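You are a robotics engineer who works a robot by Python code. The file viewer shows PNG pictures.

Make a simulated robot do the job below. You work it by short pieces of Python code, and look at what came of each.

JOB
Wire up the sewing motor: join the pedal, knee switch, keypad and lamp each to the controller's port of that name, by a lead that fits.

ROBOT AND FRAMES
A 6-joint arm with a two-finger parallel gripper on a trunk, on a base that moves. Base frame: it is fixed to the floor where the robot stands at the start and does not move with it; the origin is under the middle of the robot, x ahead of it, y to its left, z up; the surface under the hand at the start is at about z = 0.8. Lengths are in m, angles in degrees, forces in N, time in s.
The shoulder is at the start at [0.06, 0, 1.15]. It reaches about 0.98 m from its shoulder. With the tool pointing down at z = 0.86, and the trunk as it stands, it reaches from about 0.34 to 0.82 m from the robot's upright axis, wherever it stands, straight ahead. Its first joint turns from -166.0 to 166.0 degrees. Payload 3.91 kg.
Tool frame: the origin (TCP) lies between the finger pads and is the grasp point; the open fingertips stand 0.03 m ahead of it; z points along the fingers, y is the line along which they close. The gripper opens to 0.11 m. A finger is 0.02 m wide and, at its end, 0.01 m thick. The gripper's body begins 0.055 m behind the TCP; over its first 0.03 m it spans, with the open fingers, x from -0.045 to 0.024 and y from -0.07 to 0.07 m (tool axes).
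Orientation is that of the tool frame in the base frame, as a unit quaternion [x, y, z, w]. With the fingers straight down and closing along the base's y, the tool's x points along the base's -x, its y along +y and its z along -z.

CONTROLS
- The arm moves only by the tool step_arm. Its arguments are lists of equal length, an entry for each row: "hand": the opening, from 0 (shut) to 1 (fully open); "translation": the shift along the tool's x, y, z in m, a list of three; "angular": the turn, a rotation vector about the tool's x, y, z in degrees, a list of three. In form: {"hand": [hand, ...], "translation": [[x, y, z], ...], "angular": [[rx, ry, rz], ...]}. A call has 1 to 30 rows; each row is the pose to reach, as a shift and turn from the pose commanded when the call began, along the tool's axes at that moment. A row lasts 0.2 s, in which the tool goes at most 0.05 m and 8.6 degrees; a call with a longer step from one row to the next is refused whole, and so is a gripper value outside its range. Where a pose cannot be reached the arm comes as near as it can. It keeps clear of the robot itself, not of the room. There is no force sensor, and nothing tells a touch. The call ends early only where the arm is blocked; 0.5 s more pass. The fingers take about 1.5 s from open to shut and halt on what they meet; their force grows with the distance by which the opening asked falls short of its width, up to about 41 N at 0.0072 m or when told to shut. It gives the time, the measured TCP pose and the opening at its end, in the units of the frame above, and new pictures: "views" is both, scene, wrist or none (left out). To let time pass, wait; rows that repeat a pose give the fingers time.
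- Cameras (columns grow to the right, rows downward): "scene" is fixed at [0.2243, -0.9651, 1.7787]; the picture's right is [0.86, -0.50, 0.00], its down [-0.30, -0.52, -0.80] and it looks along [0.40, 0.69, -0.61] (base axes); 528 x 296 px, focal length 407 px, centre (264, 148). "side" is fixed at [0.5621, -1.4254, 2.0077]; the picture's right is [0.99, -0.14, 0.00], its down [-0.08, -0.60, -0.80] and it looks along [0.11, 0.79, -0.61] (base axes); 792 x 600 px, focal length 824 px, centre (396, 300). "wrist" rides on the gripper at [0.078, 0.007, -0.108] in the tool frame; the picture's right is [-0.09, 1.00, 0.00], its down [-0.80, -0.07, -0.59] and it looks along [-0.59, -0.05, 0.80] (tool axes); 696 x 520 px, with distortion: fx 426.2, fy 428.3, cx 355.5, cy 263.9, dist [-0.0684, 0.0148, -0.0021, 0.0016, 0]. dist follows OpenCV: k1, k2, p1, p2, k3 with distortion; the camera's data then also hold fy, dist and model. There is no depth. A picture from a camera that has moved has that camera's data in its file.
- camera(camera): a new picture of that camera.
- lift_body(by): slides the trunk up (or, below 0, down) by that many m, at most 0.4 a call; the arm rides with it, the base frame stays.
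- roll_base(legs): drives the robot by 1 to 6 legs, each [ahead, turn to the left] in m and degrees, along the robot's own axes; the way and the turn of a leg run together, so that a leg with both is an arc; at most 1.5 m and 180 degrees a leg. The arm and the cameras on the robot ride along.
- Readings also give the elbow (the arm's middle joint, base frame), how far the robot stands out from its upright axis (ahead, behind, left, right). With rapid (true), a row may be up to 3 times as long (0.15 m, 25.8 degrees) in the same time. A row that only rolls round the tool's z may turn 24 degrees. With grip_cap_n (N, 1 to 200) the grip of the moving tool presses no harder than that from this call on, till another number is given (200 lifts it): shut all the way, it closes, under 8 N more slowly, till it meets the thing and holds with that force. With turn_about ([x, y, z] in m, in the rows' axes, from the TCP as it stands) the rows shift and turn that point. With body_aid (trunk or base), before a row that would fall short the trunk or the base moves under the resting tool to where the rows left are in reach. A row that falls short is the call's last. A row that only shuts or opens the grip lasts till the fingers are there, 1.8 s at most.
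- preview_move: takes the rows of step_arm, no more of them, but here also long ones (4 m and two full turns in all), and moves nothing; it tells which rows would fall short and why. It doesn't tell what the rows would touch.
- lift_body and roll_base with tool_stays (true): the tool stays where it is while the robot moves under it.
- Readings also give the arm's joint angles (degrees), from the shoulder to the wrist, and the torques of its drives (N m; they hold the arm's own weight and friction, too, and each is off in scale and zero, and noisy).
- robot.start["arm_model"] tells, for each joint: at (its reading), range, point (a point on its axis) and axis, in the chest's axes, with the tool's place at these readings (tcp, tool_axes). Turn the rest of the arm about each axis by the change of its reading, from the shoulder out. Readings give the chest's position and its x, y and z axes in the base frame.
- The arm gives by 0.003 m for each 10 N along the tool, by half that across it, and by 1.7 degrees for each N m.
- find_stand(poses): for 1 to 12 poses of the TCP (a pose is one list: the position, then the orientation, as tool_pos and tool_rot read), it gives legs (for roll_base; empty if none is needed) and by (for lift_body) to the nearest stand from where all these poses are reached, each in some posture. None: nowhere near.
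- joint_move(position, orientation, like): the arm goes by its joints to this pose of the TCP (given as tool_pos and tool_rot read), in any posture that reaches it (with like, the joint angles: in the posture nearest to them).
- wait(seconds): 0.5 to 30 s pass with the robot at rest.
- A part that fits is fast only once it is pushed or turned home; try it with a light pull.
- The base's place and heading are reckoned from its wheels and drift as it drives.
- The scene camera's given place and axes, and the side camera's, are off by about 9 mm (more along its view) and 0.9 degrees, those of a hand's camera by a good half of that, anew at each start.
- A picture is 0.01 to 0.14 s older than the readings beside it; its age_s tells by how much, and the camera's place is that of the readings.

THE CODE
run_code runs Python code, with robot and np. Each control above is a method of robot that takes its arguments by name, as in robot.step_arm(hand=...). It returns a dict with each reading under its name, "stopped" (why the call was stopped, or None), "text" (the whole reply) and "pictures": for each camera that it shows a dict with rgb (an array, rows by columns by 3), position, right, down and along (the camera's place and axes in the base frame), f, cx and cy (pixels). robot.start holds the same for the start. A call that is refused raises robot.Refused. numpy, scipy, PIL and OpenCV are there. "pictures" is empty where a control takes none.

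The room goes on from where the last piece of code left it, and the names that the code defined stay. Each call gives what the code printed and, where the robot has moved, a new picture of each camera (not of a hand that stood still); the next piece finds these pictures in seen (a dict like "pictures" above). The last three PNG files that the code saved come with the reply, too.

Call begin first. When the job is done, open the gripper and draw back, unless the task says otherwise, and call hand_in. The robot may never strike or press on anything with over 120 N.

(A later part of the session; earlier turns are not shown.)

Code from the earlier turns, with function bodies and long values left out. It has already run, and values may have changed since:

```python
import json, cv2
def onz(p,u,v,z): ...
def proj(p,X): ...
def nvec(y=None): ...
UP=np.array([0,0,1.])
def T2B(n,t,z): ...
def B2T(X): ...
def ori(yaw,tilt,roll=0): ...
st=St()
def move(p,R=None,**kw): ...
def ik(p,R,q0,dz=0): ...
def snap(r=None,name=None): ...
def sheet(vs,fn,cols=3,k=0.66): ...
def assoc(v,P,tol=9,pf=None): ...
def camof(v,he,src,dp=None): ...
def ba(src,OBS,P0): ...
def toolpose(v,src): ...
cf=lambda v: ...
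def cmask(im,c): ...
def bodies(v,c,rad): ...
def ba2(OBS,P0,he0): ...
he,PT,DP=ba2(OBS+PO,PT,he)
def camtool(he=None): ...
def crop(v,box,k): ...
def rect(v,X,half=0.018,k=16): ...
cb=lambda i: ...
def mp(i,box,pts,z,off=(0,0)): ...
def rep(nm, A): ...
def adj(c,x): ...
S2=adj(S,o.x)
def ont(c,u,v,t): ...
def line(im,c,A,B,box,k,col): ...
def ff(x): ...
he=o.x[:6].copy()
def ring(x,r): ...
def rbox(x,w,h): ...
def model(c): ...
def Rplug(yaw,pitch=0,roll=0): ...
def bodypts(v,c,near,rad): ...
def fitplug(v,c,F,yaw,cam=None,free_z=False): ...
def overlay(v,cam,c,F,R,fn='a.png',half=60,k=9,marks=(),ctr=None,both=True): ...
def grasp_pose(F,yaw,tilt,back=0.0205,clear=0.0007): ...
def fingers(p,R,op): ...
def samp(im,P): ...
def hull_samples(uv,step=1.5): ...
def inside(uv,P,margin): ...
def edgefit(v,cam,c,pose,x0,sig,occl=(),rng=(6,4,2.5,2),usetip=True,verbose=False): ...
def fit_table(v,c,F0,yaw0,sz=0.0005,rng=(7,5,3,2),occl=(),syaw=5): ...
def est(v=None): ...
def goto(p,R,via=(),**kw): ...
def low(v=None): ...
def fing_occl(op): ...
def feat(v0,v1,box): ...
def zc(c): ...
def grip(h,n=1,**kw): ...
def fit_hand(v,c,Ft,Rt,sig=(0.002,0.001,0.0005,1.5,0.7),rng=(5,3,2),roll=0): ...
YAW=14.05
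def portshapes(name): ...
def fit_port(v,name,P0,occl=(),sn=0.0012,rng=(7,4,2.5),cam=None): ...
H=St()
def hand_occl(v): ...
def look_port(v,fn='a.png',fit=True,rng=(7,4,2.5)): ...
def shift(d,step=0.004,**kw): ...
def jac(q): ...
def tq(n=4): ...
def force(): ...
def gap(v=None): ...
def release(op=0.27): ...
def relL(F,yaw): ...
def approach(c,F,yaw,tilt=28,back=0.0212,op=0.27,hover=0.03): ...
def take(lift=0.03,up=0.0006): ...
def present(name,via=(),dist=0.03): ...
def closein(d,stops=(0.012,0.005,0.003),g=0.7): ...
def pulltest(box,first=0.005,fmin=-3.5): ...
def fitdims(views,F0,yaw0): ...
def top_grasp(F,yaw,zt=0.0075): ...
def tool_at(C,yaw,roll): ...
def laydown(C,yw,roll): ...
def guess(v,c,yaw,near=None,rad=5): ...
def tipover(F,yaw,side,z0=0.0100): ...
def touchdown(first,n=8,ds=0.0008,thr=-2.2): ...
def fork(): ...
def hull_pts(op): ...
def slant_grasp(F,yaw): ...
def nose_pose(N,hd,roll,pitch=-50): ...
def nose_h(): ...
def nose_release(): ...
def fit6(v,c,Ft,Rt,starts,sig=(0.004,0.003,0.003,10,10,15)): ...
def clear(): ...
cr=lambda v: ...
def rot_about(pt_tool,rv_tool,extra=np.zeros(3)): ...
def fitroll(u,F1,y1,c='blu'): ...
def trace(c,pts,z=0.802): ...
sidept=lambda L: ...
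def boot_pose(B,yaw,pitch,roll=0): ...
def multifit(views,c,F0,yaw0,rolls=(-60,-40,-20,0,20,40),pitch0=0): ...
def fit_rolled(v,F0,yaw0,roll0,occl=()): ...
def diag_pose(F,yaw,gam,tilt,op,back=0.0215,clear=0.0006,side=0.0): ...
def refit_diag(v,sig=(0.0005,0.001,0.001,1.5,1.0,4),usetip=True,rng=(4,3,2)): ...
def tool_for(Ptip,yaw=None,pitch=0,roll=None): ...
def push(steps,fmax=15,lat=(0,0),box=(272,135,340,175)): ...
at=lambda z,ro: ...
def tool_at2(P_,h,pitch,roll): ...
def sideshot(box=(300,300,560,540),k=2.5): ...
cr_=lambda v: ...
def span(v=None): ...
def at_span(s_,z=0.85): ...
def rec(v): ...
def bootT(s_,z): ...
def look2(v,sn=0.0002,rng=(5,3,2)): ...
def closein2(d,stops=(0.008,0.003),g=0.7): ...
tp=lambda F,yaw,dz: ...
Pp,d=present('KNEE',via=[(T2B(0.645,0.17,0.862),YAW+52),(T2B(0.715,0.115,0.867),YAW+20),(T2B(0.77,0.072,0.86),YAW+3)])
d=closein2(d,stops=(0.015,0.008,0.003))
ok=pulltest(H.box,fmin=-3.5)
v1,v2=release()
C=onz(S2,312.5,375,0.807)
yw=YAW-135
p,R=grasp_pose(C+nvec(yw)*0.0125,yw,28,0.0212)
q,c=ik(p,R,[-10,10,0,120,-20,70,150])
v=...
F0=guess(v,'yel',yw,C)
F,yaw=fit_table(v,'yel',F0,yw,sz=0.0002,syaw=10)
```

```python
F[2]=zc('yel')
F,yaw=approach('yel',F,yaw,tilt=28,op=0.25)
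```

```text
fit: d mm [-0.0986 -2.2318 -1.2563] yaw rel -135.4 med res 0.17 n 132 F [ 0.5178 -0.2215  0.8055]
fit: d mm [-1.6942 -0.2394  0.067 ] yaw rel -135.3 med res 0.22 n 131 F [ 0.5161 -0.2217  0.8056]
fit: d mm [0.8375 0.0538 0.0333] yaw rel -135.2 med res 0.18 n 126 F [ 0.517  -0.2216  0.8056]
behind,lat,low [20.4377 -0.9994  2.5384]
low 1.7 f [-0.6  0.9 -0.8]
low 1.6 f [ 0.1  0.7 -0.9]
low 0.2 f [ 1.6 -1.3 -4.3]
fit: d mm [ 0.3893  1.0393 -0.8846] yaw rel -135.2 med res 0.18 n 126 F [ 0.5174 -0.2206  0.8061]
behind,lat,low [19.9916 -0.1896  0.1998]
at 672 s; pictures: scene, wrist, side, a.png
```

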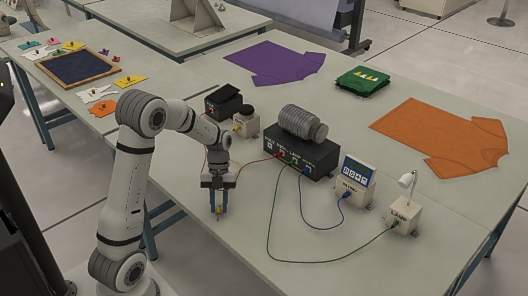

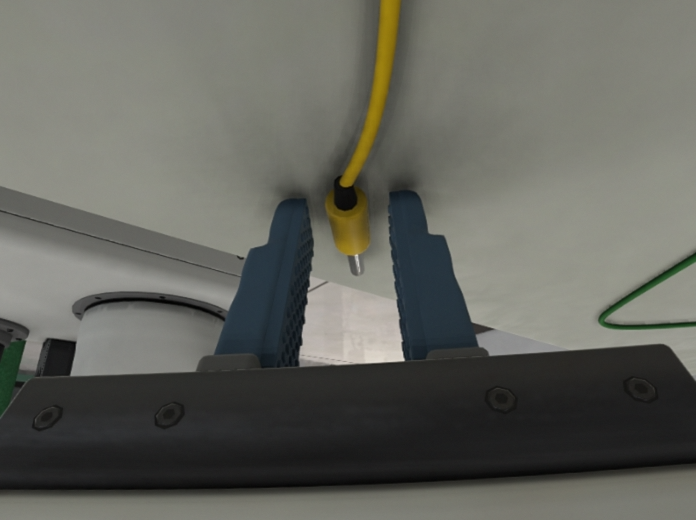

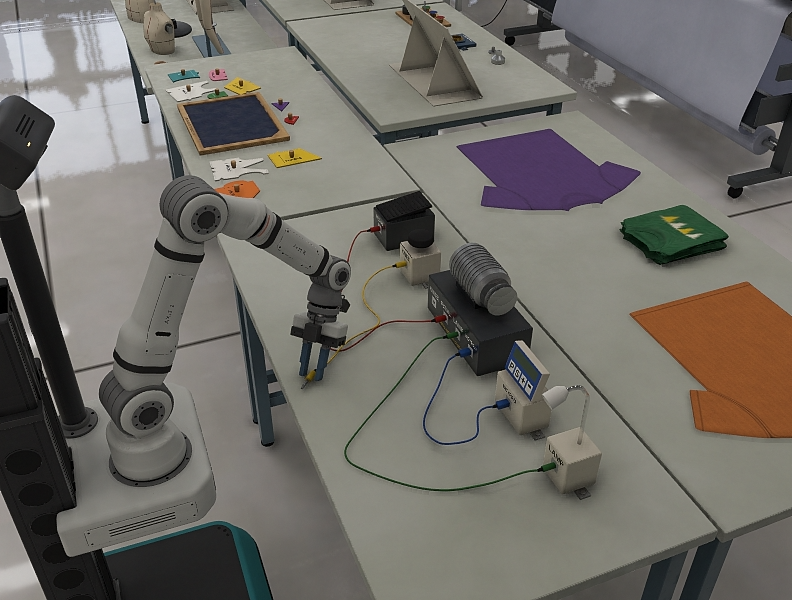

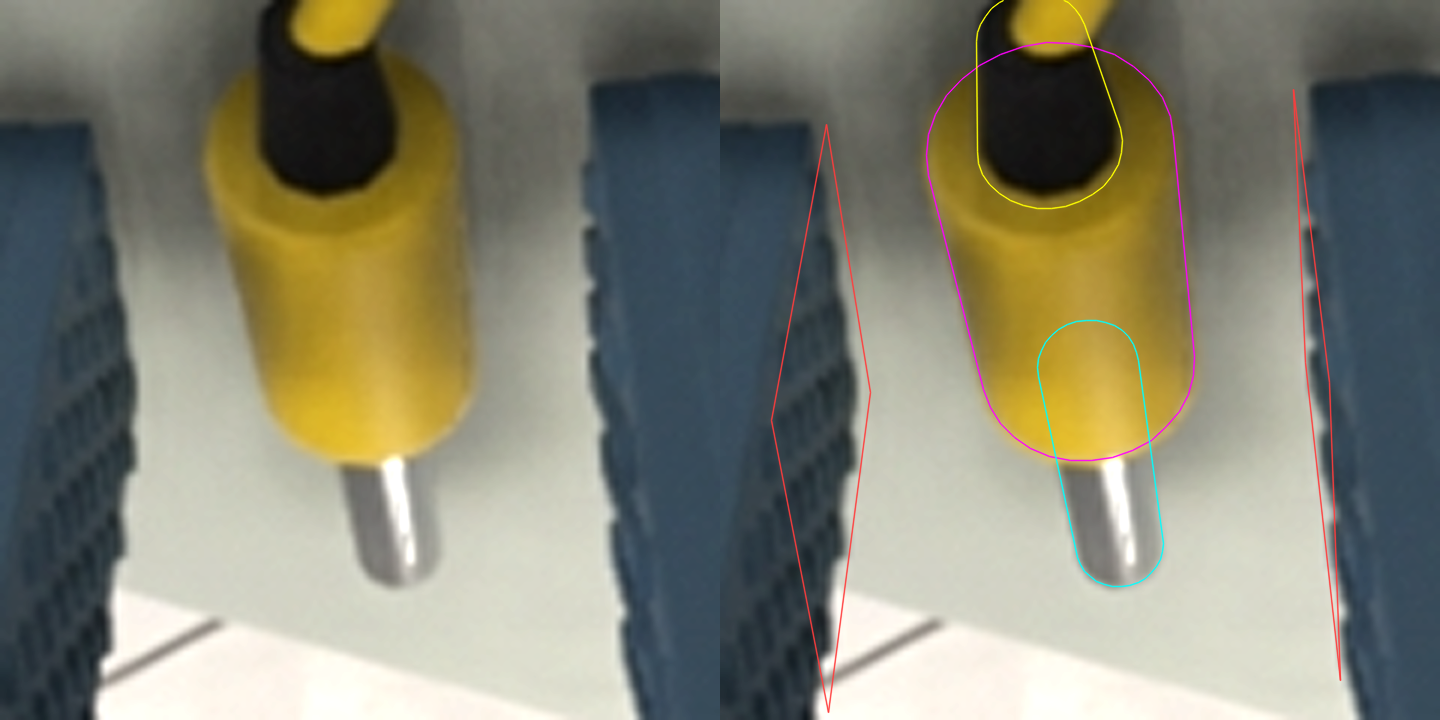

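```python
move(st.p+UP*0.001,quiet=True)
v=snap(move(st.p-nvec(yaw)*0.0012,quiet=True))
F,yaw=fit_table(v,'yel',F,yaw,sz=0.0002);pe,Re=est();H.Ft=Re.T@(F-pe);H.Rt=Re.T@Rplug(yaw);print(np.array(relL(F,yaw))*1000)
take(up=0.0,lift=0.035);H.roll=0
via=[(T2B(0.564,-0.254,0.86),YAW-100),(T2B(0.665,-0.225,0.868),YAW-55),(T2B(0.74,-0.15,0.868),YAW-18),(T2B(0.775,-0.112,0.862),YAW-2)]
q=np.array(st.last['joint angles'])
for a,b in via:
    q,c=ik(*tool_for(a,b),q);print(q.round(0),round(c,6));assert c<1e-6 and q[5]>10
Pp,d=present('cKNEE',via=via)
```

```text
fit: d mm [ 1.4747 -0.6127 -0.1227] yaw rel -135.2 med res 0.18 n 124 F [ 0.5188 -0.2212  0.8067]
[19.8951 -0.3633  0.4579]
opening 0.0123 None
opening 0.0124 None
in hand: d mm [ 0.5966 -0.1651  0.3137] yaw,pitch [-0.3  0.4] res 0.18 n 53
Ft [-11.8367  -0.1651  33.9831]
[-20.  15.   0. 116. -27.  66. 133.] 0.0
[-21.  13.   0. 117. -37.  48. 100.] 0.0
[-20.  15.   0. 114. -32.  32.  61.] 0.0
[-19.  19.   0. 110. -20.  26.  35.] 0.0
at [ 0.7761 -0.1099  0.8698] err mm [-1.3294  0.0365  1.6797] deg [-0.27 -0.07  0.15] open 0.0124 q [-16.4, 26.3, 0.0, 100.8, -15.9, 26.7, 27.4]
port [ 0.8632 -0.1101  0.8455] res 0.06 125 | port-tip (ahead,left,up) mm [30.81  0.17  0.09] ang [ 0.1  0.  -0.2] tq [-0.07, -24.16, 0.24, -9.86, -0.39, -0.56, 0.23]
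at 685 s; pictures: scene, wrist, side, b.png, a.png
```

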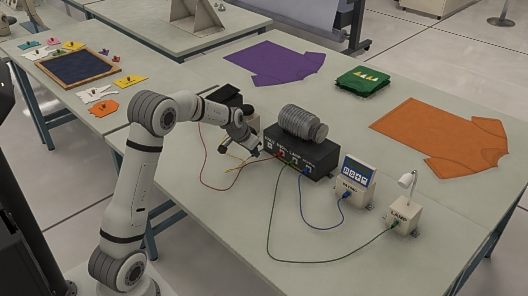

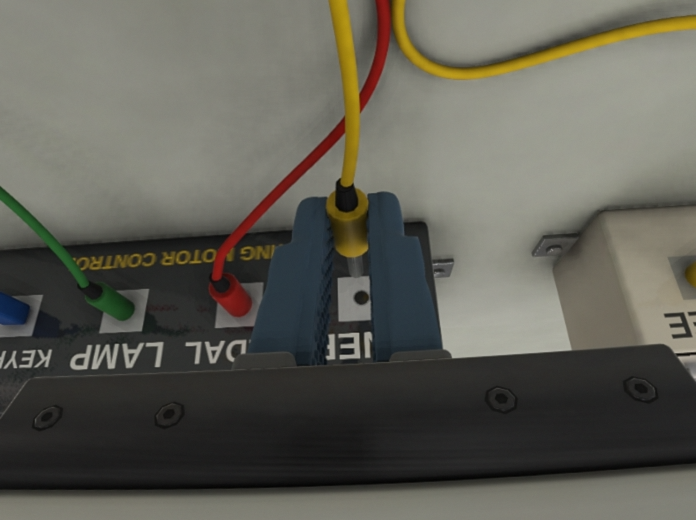

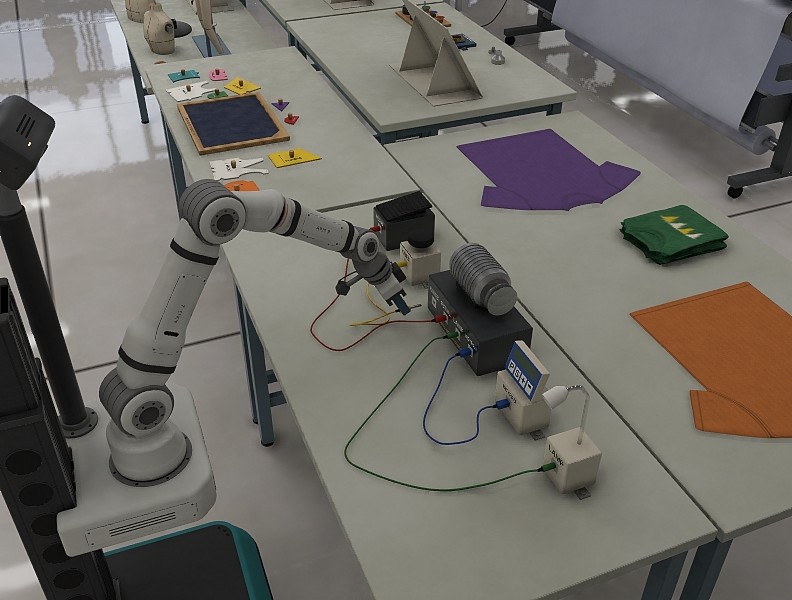

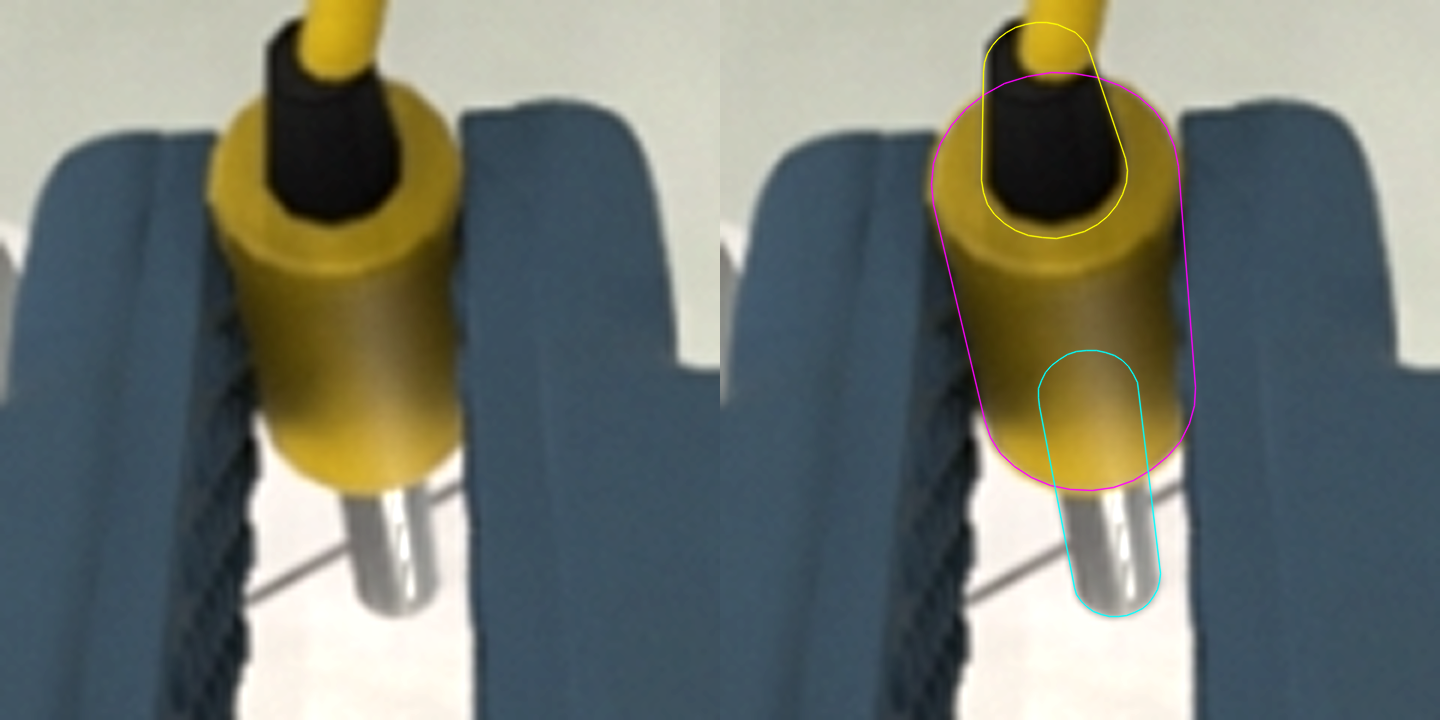

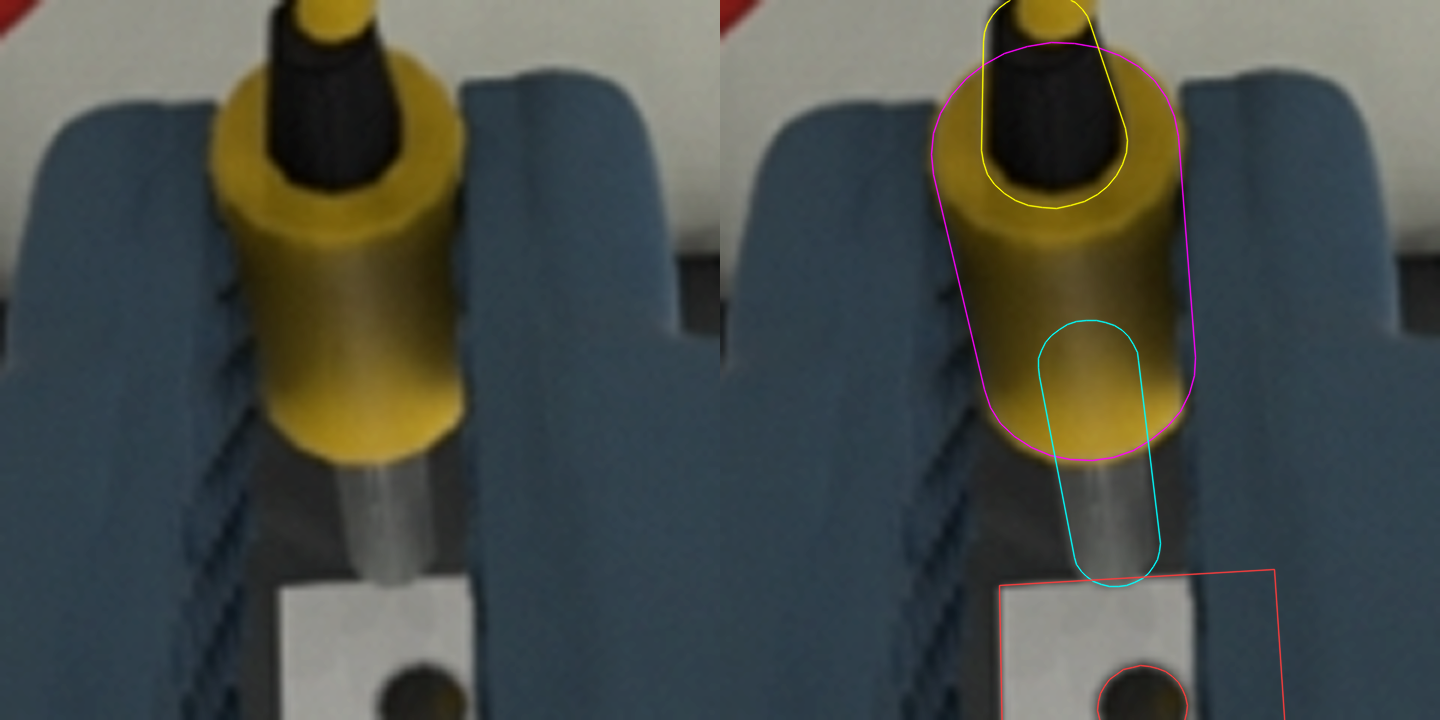

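```python
H.P=Pp.copy()
v=shift([d[0]-0.016,d[1]*0.7,d[2]*0.7])
H.Ft,H.Rt=fit_hand(v,H.c,H.Ft,H.Rt,sig=(0.0002,0.0005,0.0002,1.5,0.3),rng=(3,2))
Pp,d=look2(v,sn=0.0004)
d=closein2(d)
assert np.abs(d[1:]).max()<0.0015
v=push([0.002,0.002,0.002,0.003,0.003,0.003],fmax=7,lat=(d[1]*0.7,d[2]*0.7),box=(425,195,490,250))
```

```text
in hand: d mm [ 0.0151 -0.1613  0.0589] yaw,pitch [-0.4 -0. ] res 0.29 n 50
fit 0.17 120
port [ 0.8632 -0.1105  0.8445] res 0 0 | port-tip (ahead,left,up) mm [17.59 -0.63 -0.25] ang [-0.3  0.  -0.2] tq [0.02, -24.02, 0.17, -10.48, -0.35, -0.59, 0.19]
fit 0.15 89
port [ 0.8632 -0.1101  0.8459] res 0 0 | port-tip (ahead,left,up) mm [ 7.16 -0.07  0.17] ang [-0.3  0.  -0.2] tq [0.18, -24.41, 0.38, -10.35, -0.33, -0.49, 0.18]
fit 0.14 66
port [ 0.8632 -0.1106  0.8451] res 0 0 | port-tip (ahead,left,up) mm [ 3.49  0.42 -1.38] ang [-0.3  0.1 -0.3] tq [0.07, -24.56, 0.18, -10.51, -0.43, -0.53, 0.25]
cmd in 2.0 gap [-0.6 -0.3 -0.1] force [-1.6 -0.2  1.4] open 0.0124 px [-0.29  0.27]
cmd in 4.0 gap [-1.3 -1.9  0.6] force [-2.1 -0.8  1.6] open 0.0124 px [-1.89 -1.14]
cmd in 6.0 gap [-2.2 -0.7  0.9] force [0.1 0.6 0.6] open 0.0124 px [ 0.11 -1.8 ]
cmd in 9.0 gap [-6.1 -0.2 -0.1] force [0.1 1.1 1.4] open 0.0124 px [ 1.71 -5.01]
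cmd in 12.0 gap [-10.5  -1.    0.4] force [-0.3  0.6  1.3] open 0.0124 px [ 3.14 -8.62]
cmd in 15.0 gap [-11.9   0.3   0.1] force [ 0.8 -1.   1.7] open 0.0124 px [ 3.82 -9.76]
at 691 s; pictures: scene, wrist, side, b.png, a.png
```

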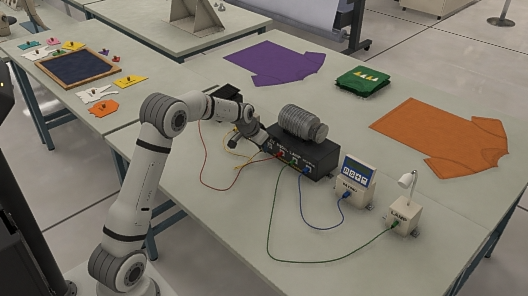

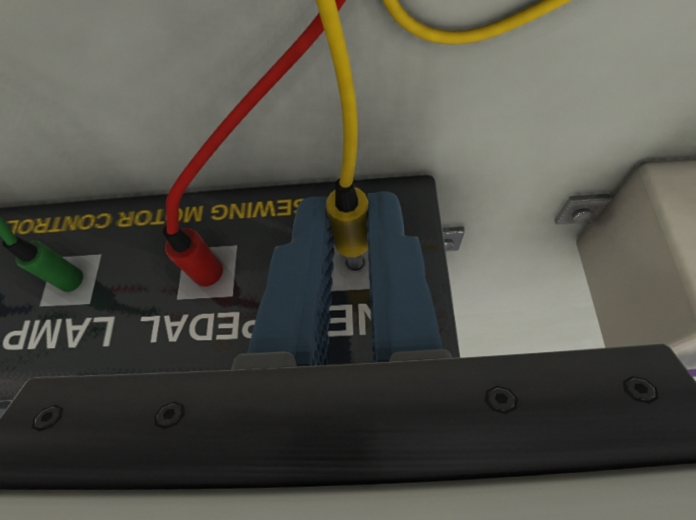

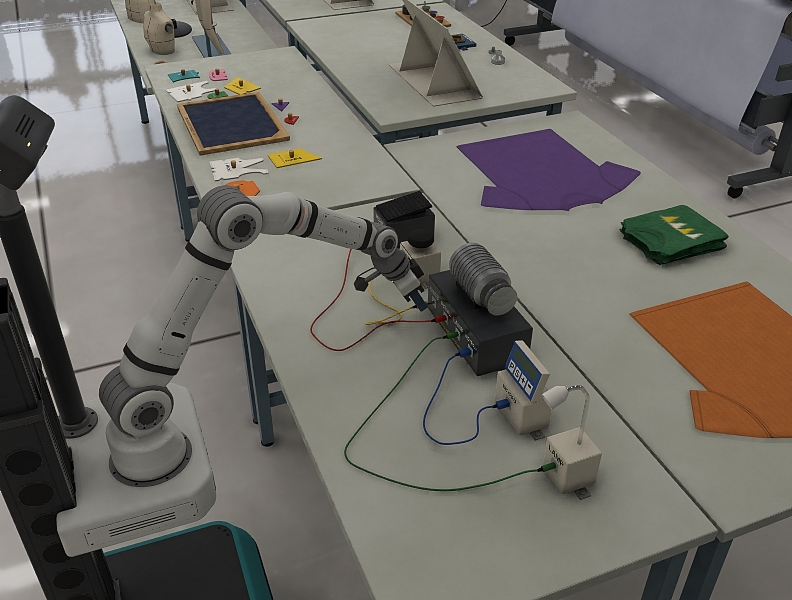

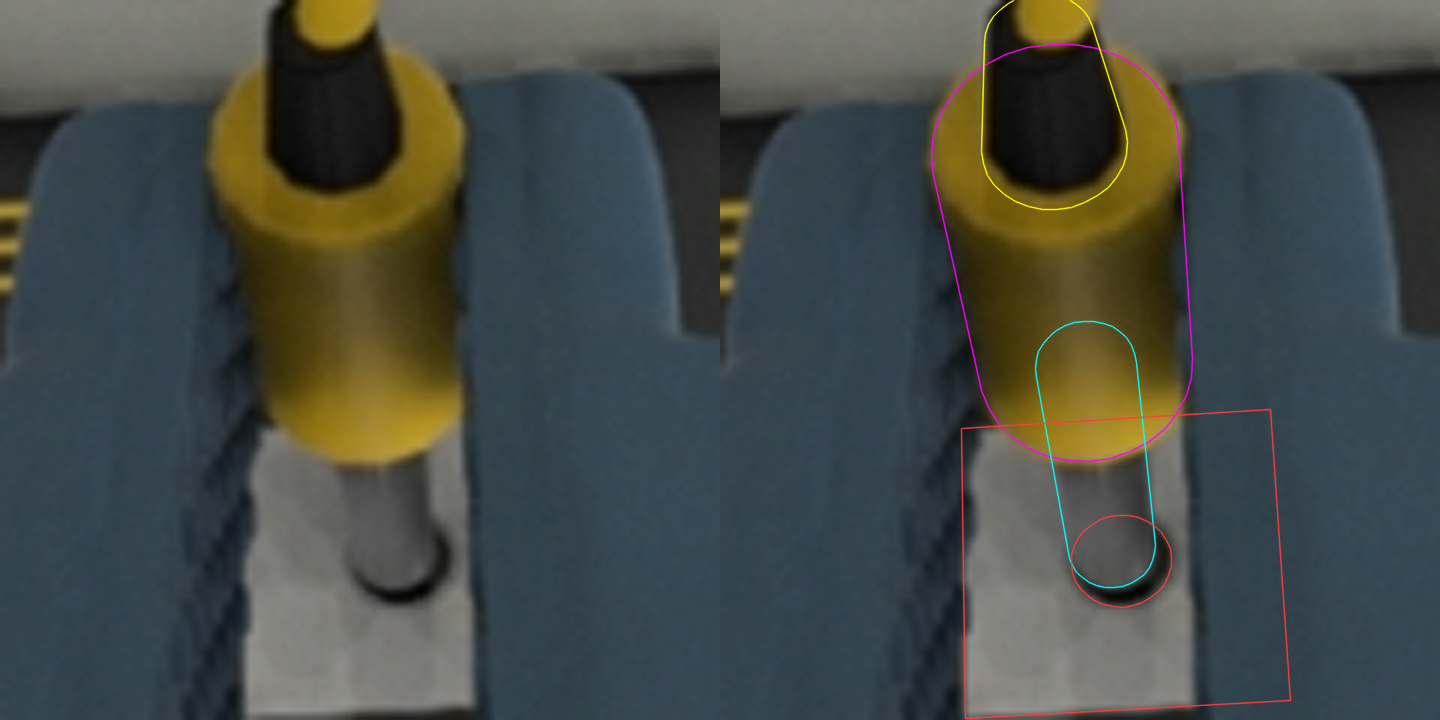

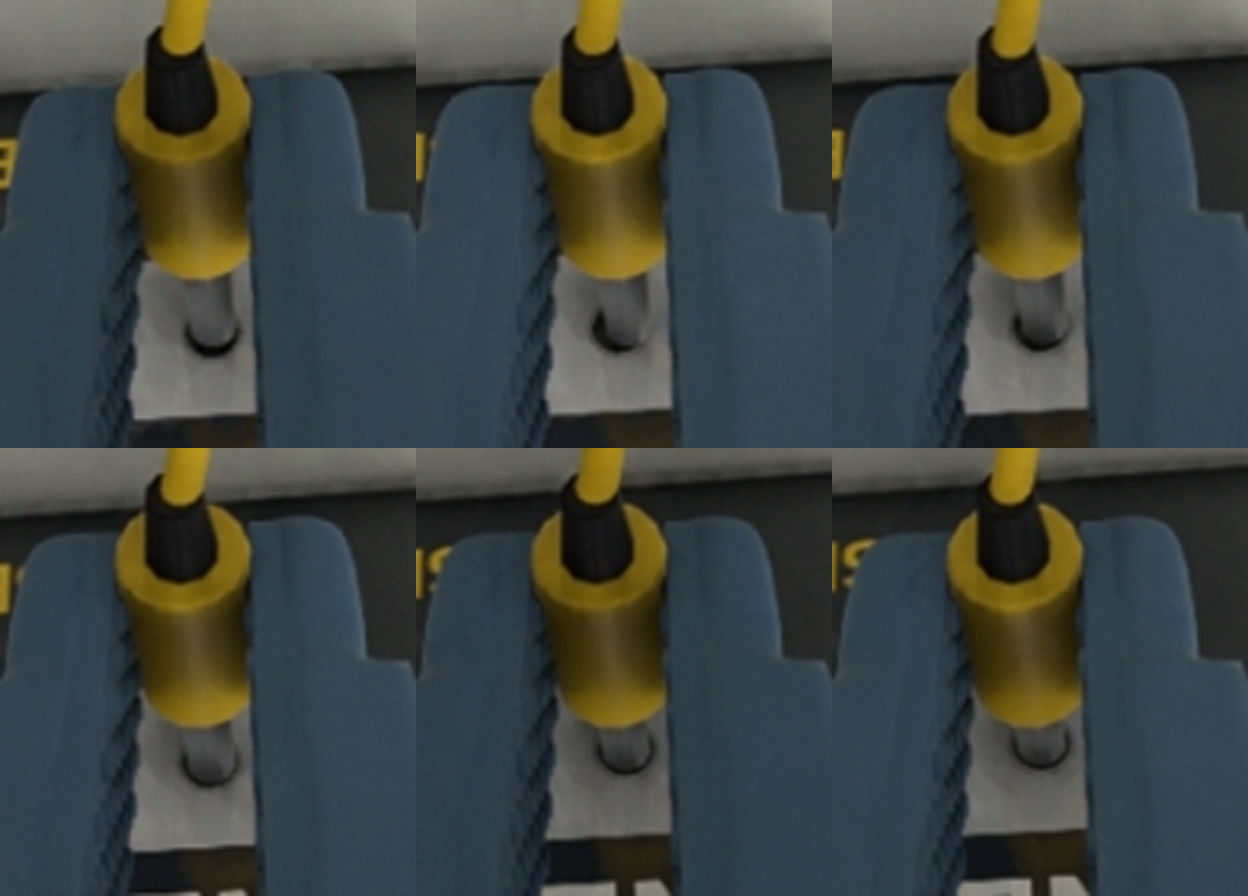

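```python
v=push([0.004,0.004,0.003,0.003,0.002,0.002,0.002,0.0015,0.0015,0.0015,0.001,0.001,0.001,0.001,0.001],fmax=19,box=H.box)
```

```text
cmd in 19.0 gap [-15.6   0.3   0.3] force [0.1 0.9 1.2] open 0.0124 px [ 0.86 -2.89]
cmd in 23.0 gap [-18.5  -0.8   0.5] force [3.9 1.1 2.4] open 0.0124 px [ 2.01 -5.4 ]
cmd in 26.0 gap [-19.7   0.3   0.8] force [7.9 1.6 1.2] open 0.0124 px [ 2.61 -6.31]
cmd in 29.0 gap [-21.8  -0.2   0.2] force [9.  0.6 1.7] open 0.0124 px [ 3.43 -8.82]
cmd in 31.0 gap [-24.5  -0.2   0.5] force [ 9.3 -0.3  3.6] open 0.0124 px [  3.9  -10.56]
cmd in 33.0 gap [-25.6  -1.1   0.6] force [ 8.9 -0.6  4.1] open 0.0124 px [  4.54 -12.2 ]
cmd in 35.0 gap [-27.9  -0.4   0.2] force [ 8.7 -0.7  3.5] open 0.0124 px [  5.2  -14.08]
cmd in 36.5 gap [-29.1   0.3  -0.1] force [ 7.7 -0.9  5.1] open 0.0124 px [  5.83 -15.36]
cmd in 38.0 gap [-31.1   0.2   1.1] force [9.7 0.5 3.3] open 0.0124 px [  6.28 -17.02]
cmd in 39.5 gap [-31.1   0.2   1.1] force [13.  -0.5  1.6] open 0.0124 px [  6.28 -17.25]
cmd in 40.5 gap [-31.1   0.2   1.2] force [17.2  2.6  1.9] open 0.0124 px [  6.4  -17.18]
cmd in 41.5 gap [-31.2  -0.9   0.6] force [19.2  1.1  2.3] open 0.0124 px [  6.52 -17.06]
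at 698 s; pictures: scene, wrist, side, a.png
```

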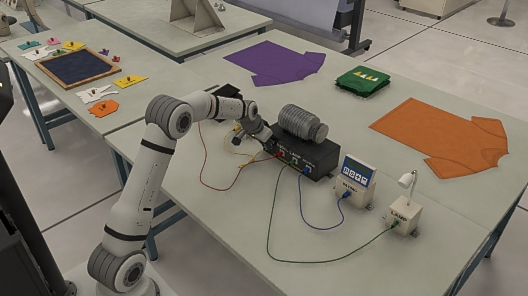

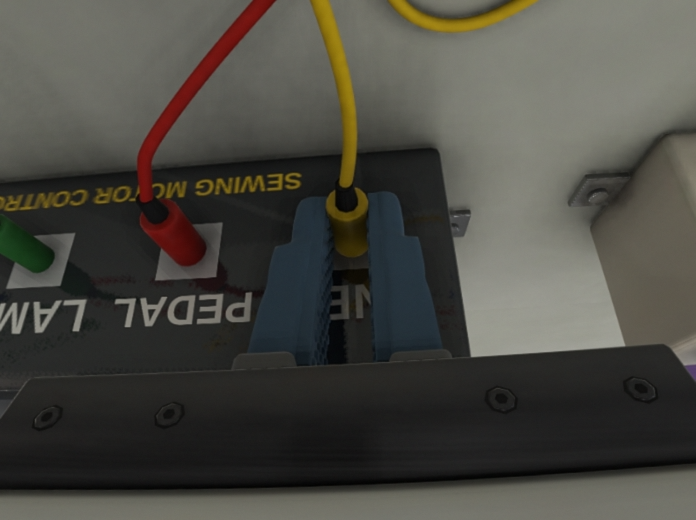

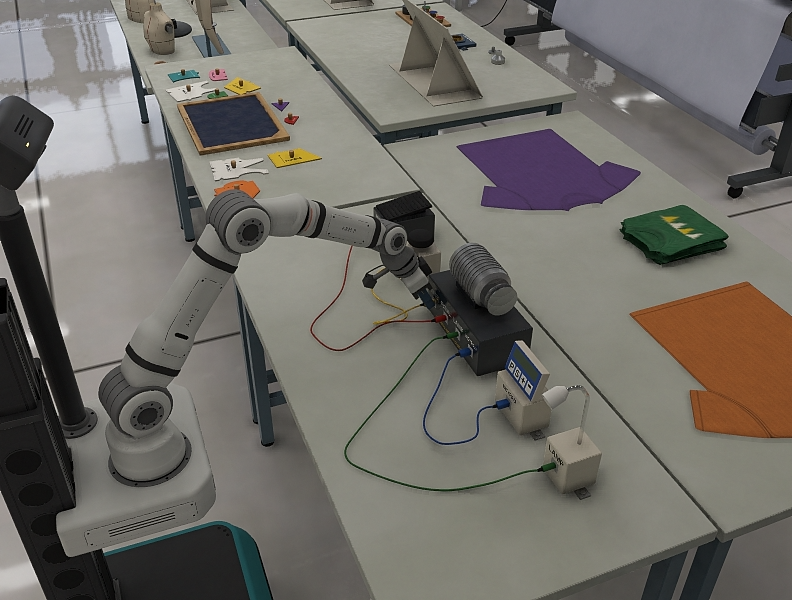

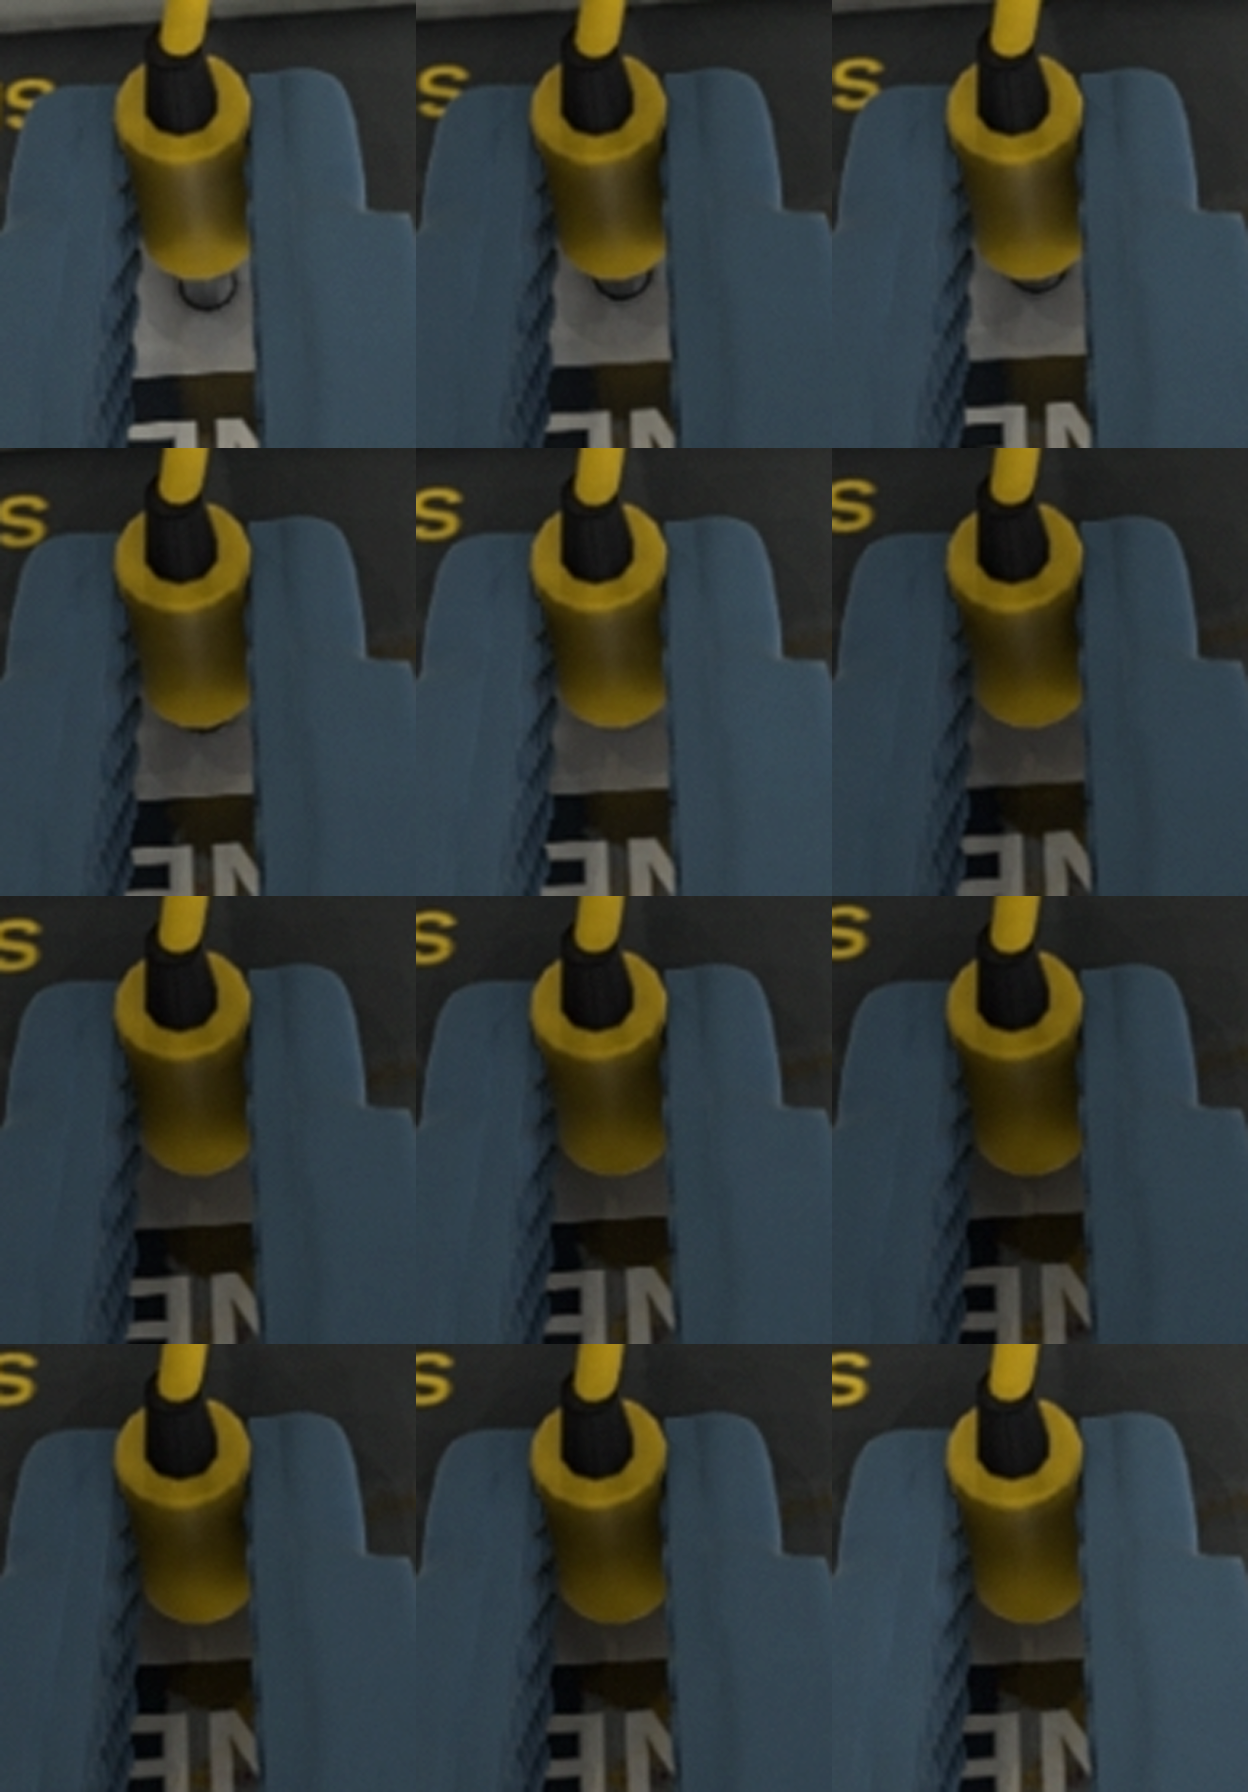

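```python
ok=pulltest(H.box,fmin=-4)
assert ok
v1,v2=release();sheet([v1,v2],'b.png',2,1)
```

```text
cmd 36.5 gap [-31.1  -1.    0.1] f [5.4 0.4 2.4] px [-0.09 -0.34]
cmd 35.5 gap [-31.3  -0.6  -0.1] f [ 6.8  0.5 -0.5] px [-0.08 -0.87]
cmd 34.5 gap [-31.3  -0.6  -0.1] f [ 2.9 -1.4  2.2] px [-0.16 -1.06]
cmd 33.5 gap [-31.2  -0.2   0.3] f [ 0.6 -0.1  0.6] px [-0.23 -1.2 ]
cmd 32.5 gap [-31.4  -0.8   0.4] f [-4.  -0.6  2.2] px [-0.14 -1.45]
cmd 31.5 gap [-30.4  -1.2   0.2] f [-8.  -1.   2.6] px [-0.15 -1.62]
held | then f [0.1 1.1 3. ] [-0.15 -1.63]
opening 0.0293 None
at 705 s; pictures: scene, wrist, side, b.png
```

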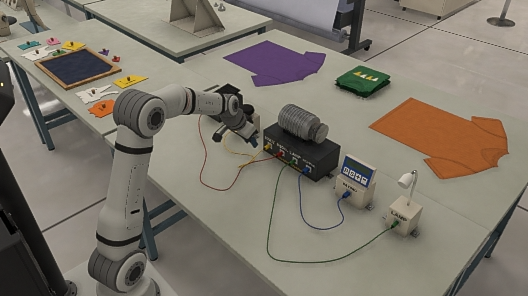

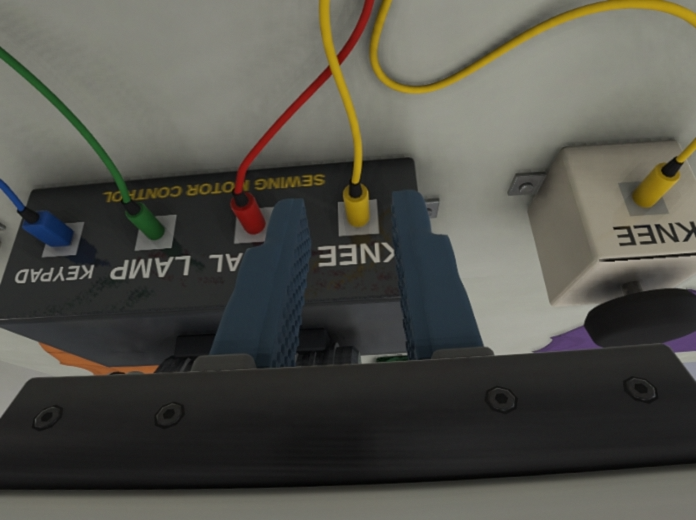

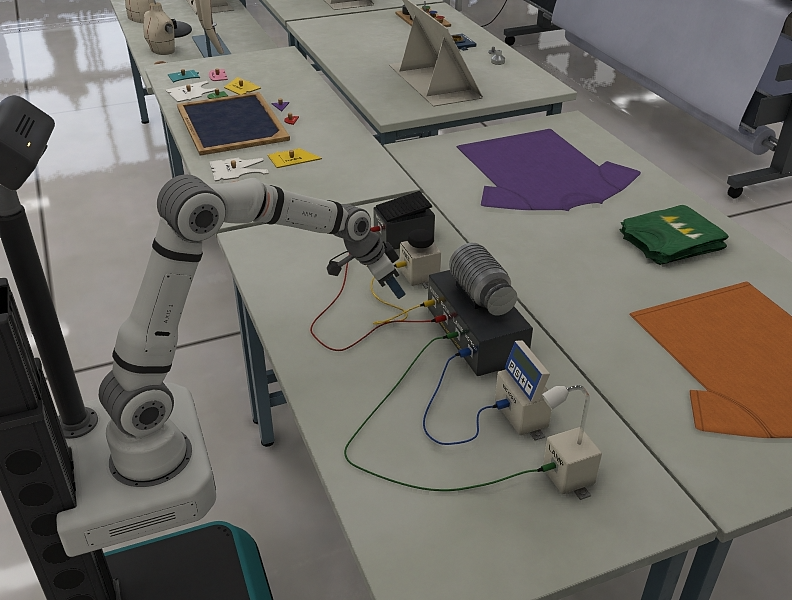

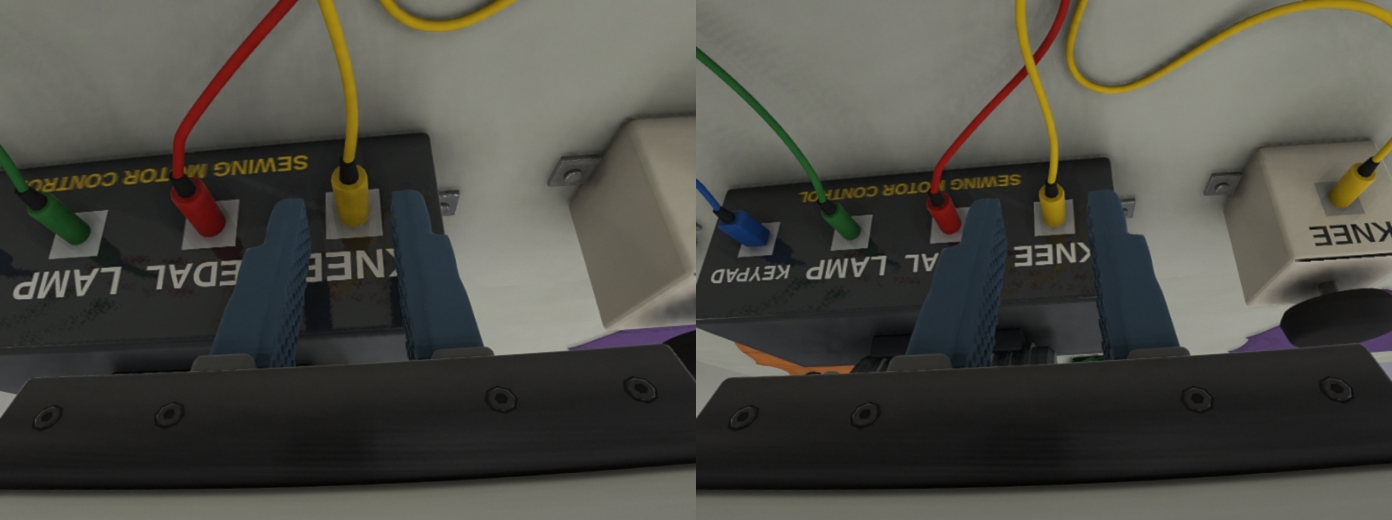

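```python
def cropat(v,name,half=42,k=5):
    cam=camof(v,he,'avg');c0=proj(cam,PT[name]-nvec()*0.008)[0].astype(int);c0=np.clip(c0,half,[696-half,520-half])
    im=np.clip(crop(v,(c0[0]-half,c0[1]-half,c0[0]+half,c0[1]+half),k)*1.3,0,255).astype(np.uint8)
    cv2.putText(im,name,(5,22),cv2.FONT_HERSHEY_SIMPLEX,0.7,(255,255,255),2);return im
pe,Re=est();snap(move(st.p+UP*0.04,quiet=True,hand=0.9))
views={};ims=[]
for P_,h,names in [((0.775,0.15,0.95),45,['PEDAL']),((0.785,-0.01,0.95),45,['KNEE']),((0.785,-0.07,0.95),-50,['cKNEE','cPEDAL']),((0.785,-0.19,0.95),-50,['cLAMP','cKEY']),((0.785,-0.40,0.95),-50,['KEY']),((0.77,-0.54,0.95),-50,['LAMP'])]:
    v=goto(T2B(*P_),ori(YAW+h,12),step=0.03,astep=6,quiet=True)
    for n_ in names: views[n_]=v;ims.append(cropat(v,n_))
sheet(ims,'a.png',4,1)
sheet([views[k] for k in ('PEDAL','KNEE','cKNEE','cLAMP','KEY','LAMP')],'b.png',3,0.75)
```

```text
at 719 s; pictures: scene, wrist, side, a.png, b.png
```

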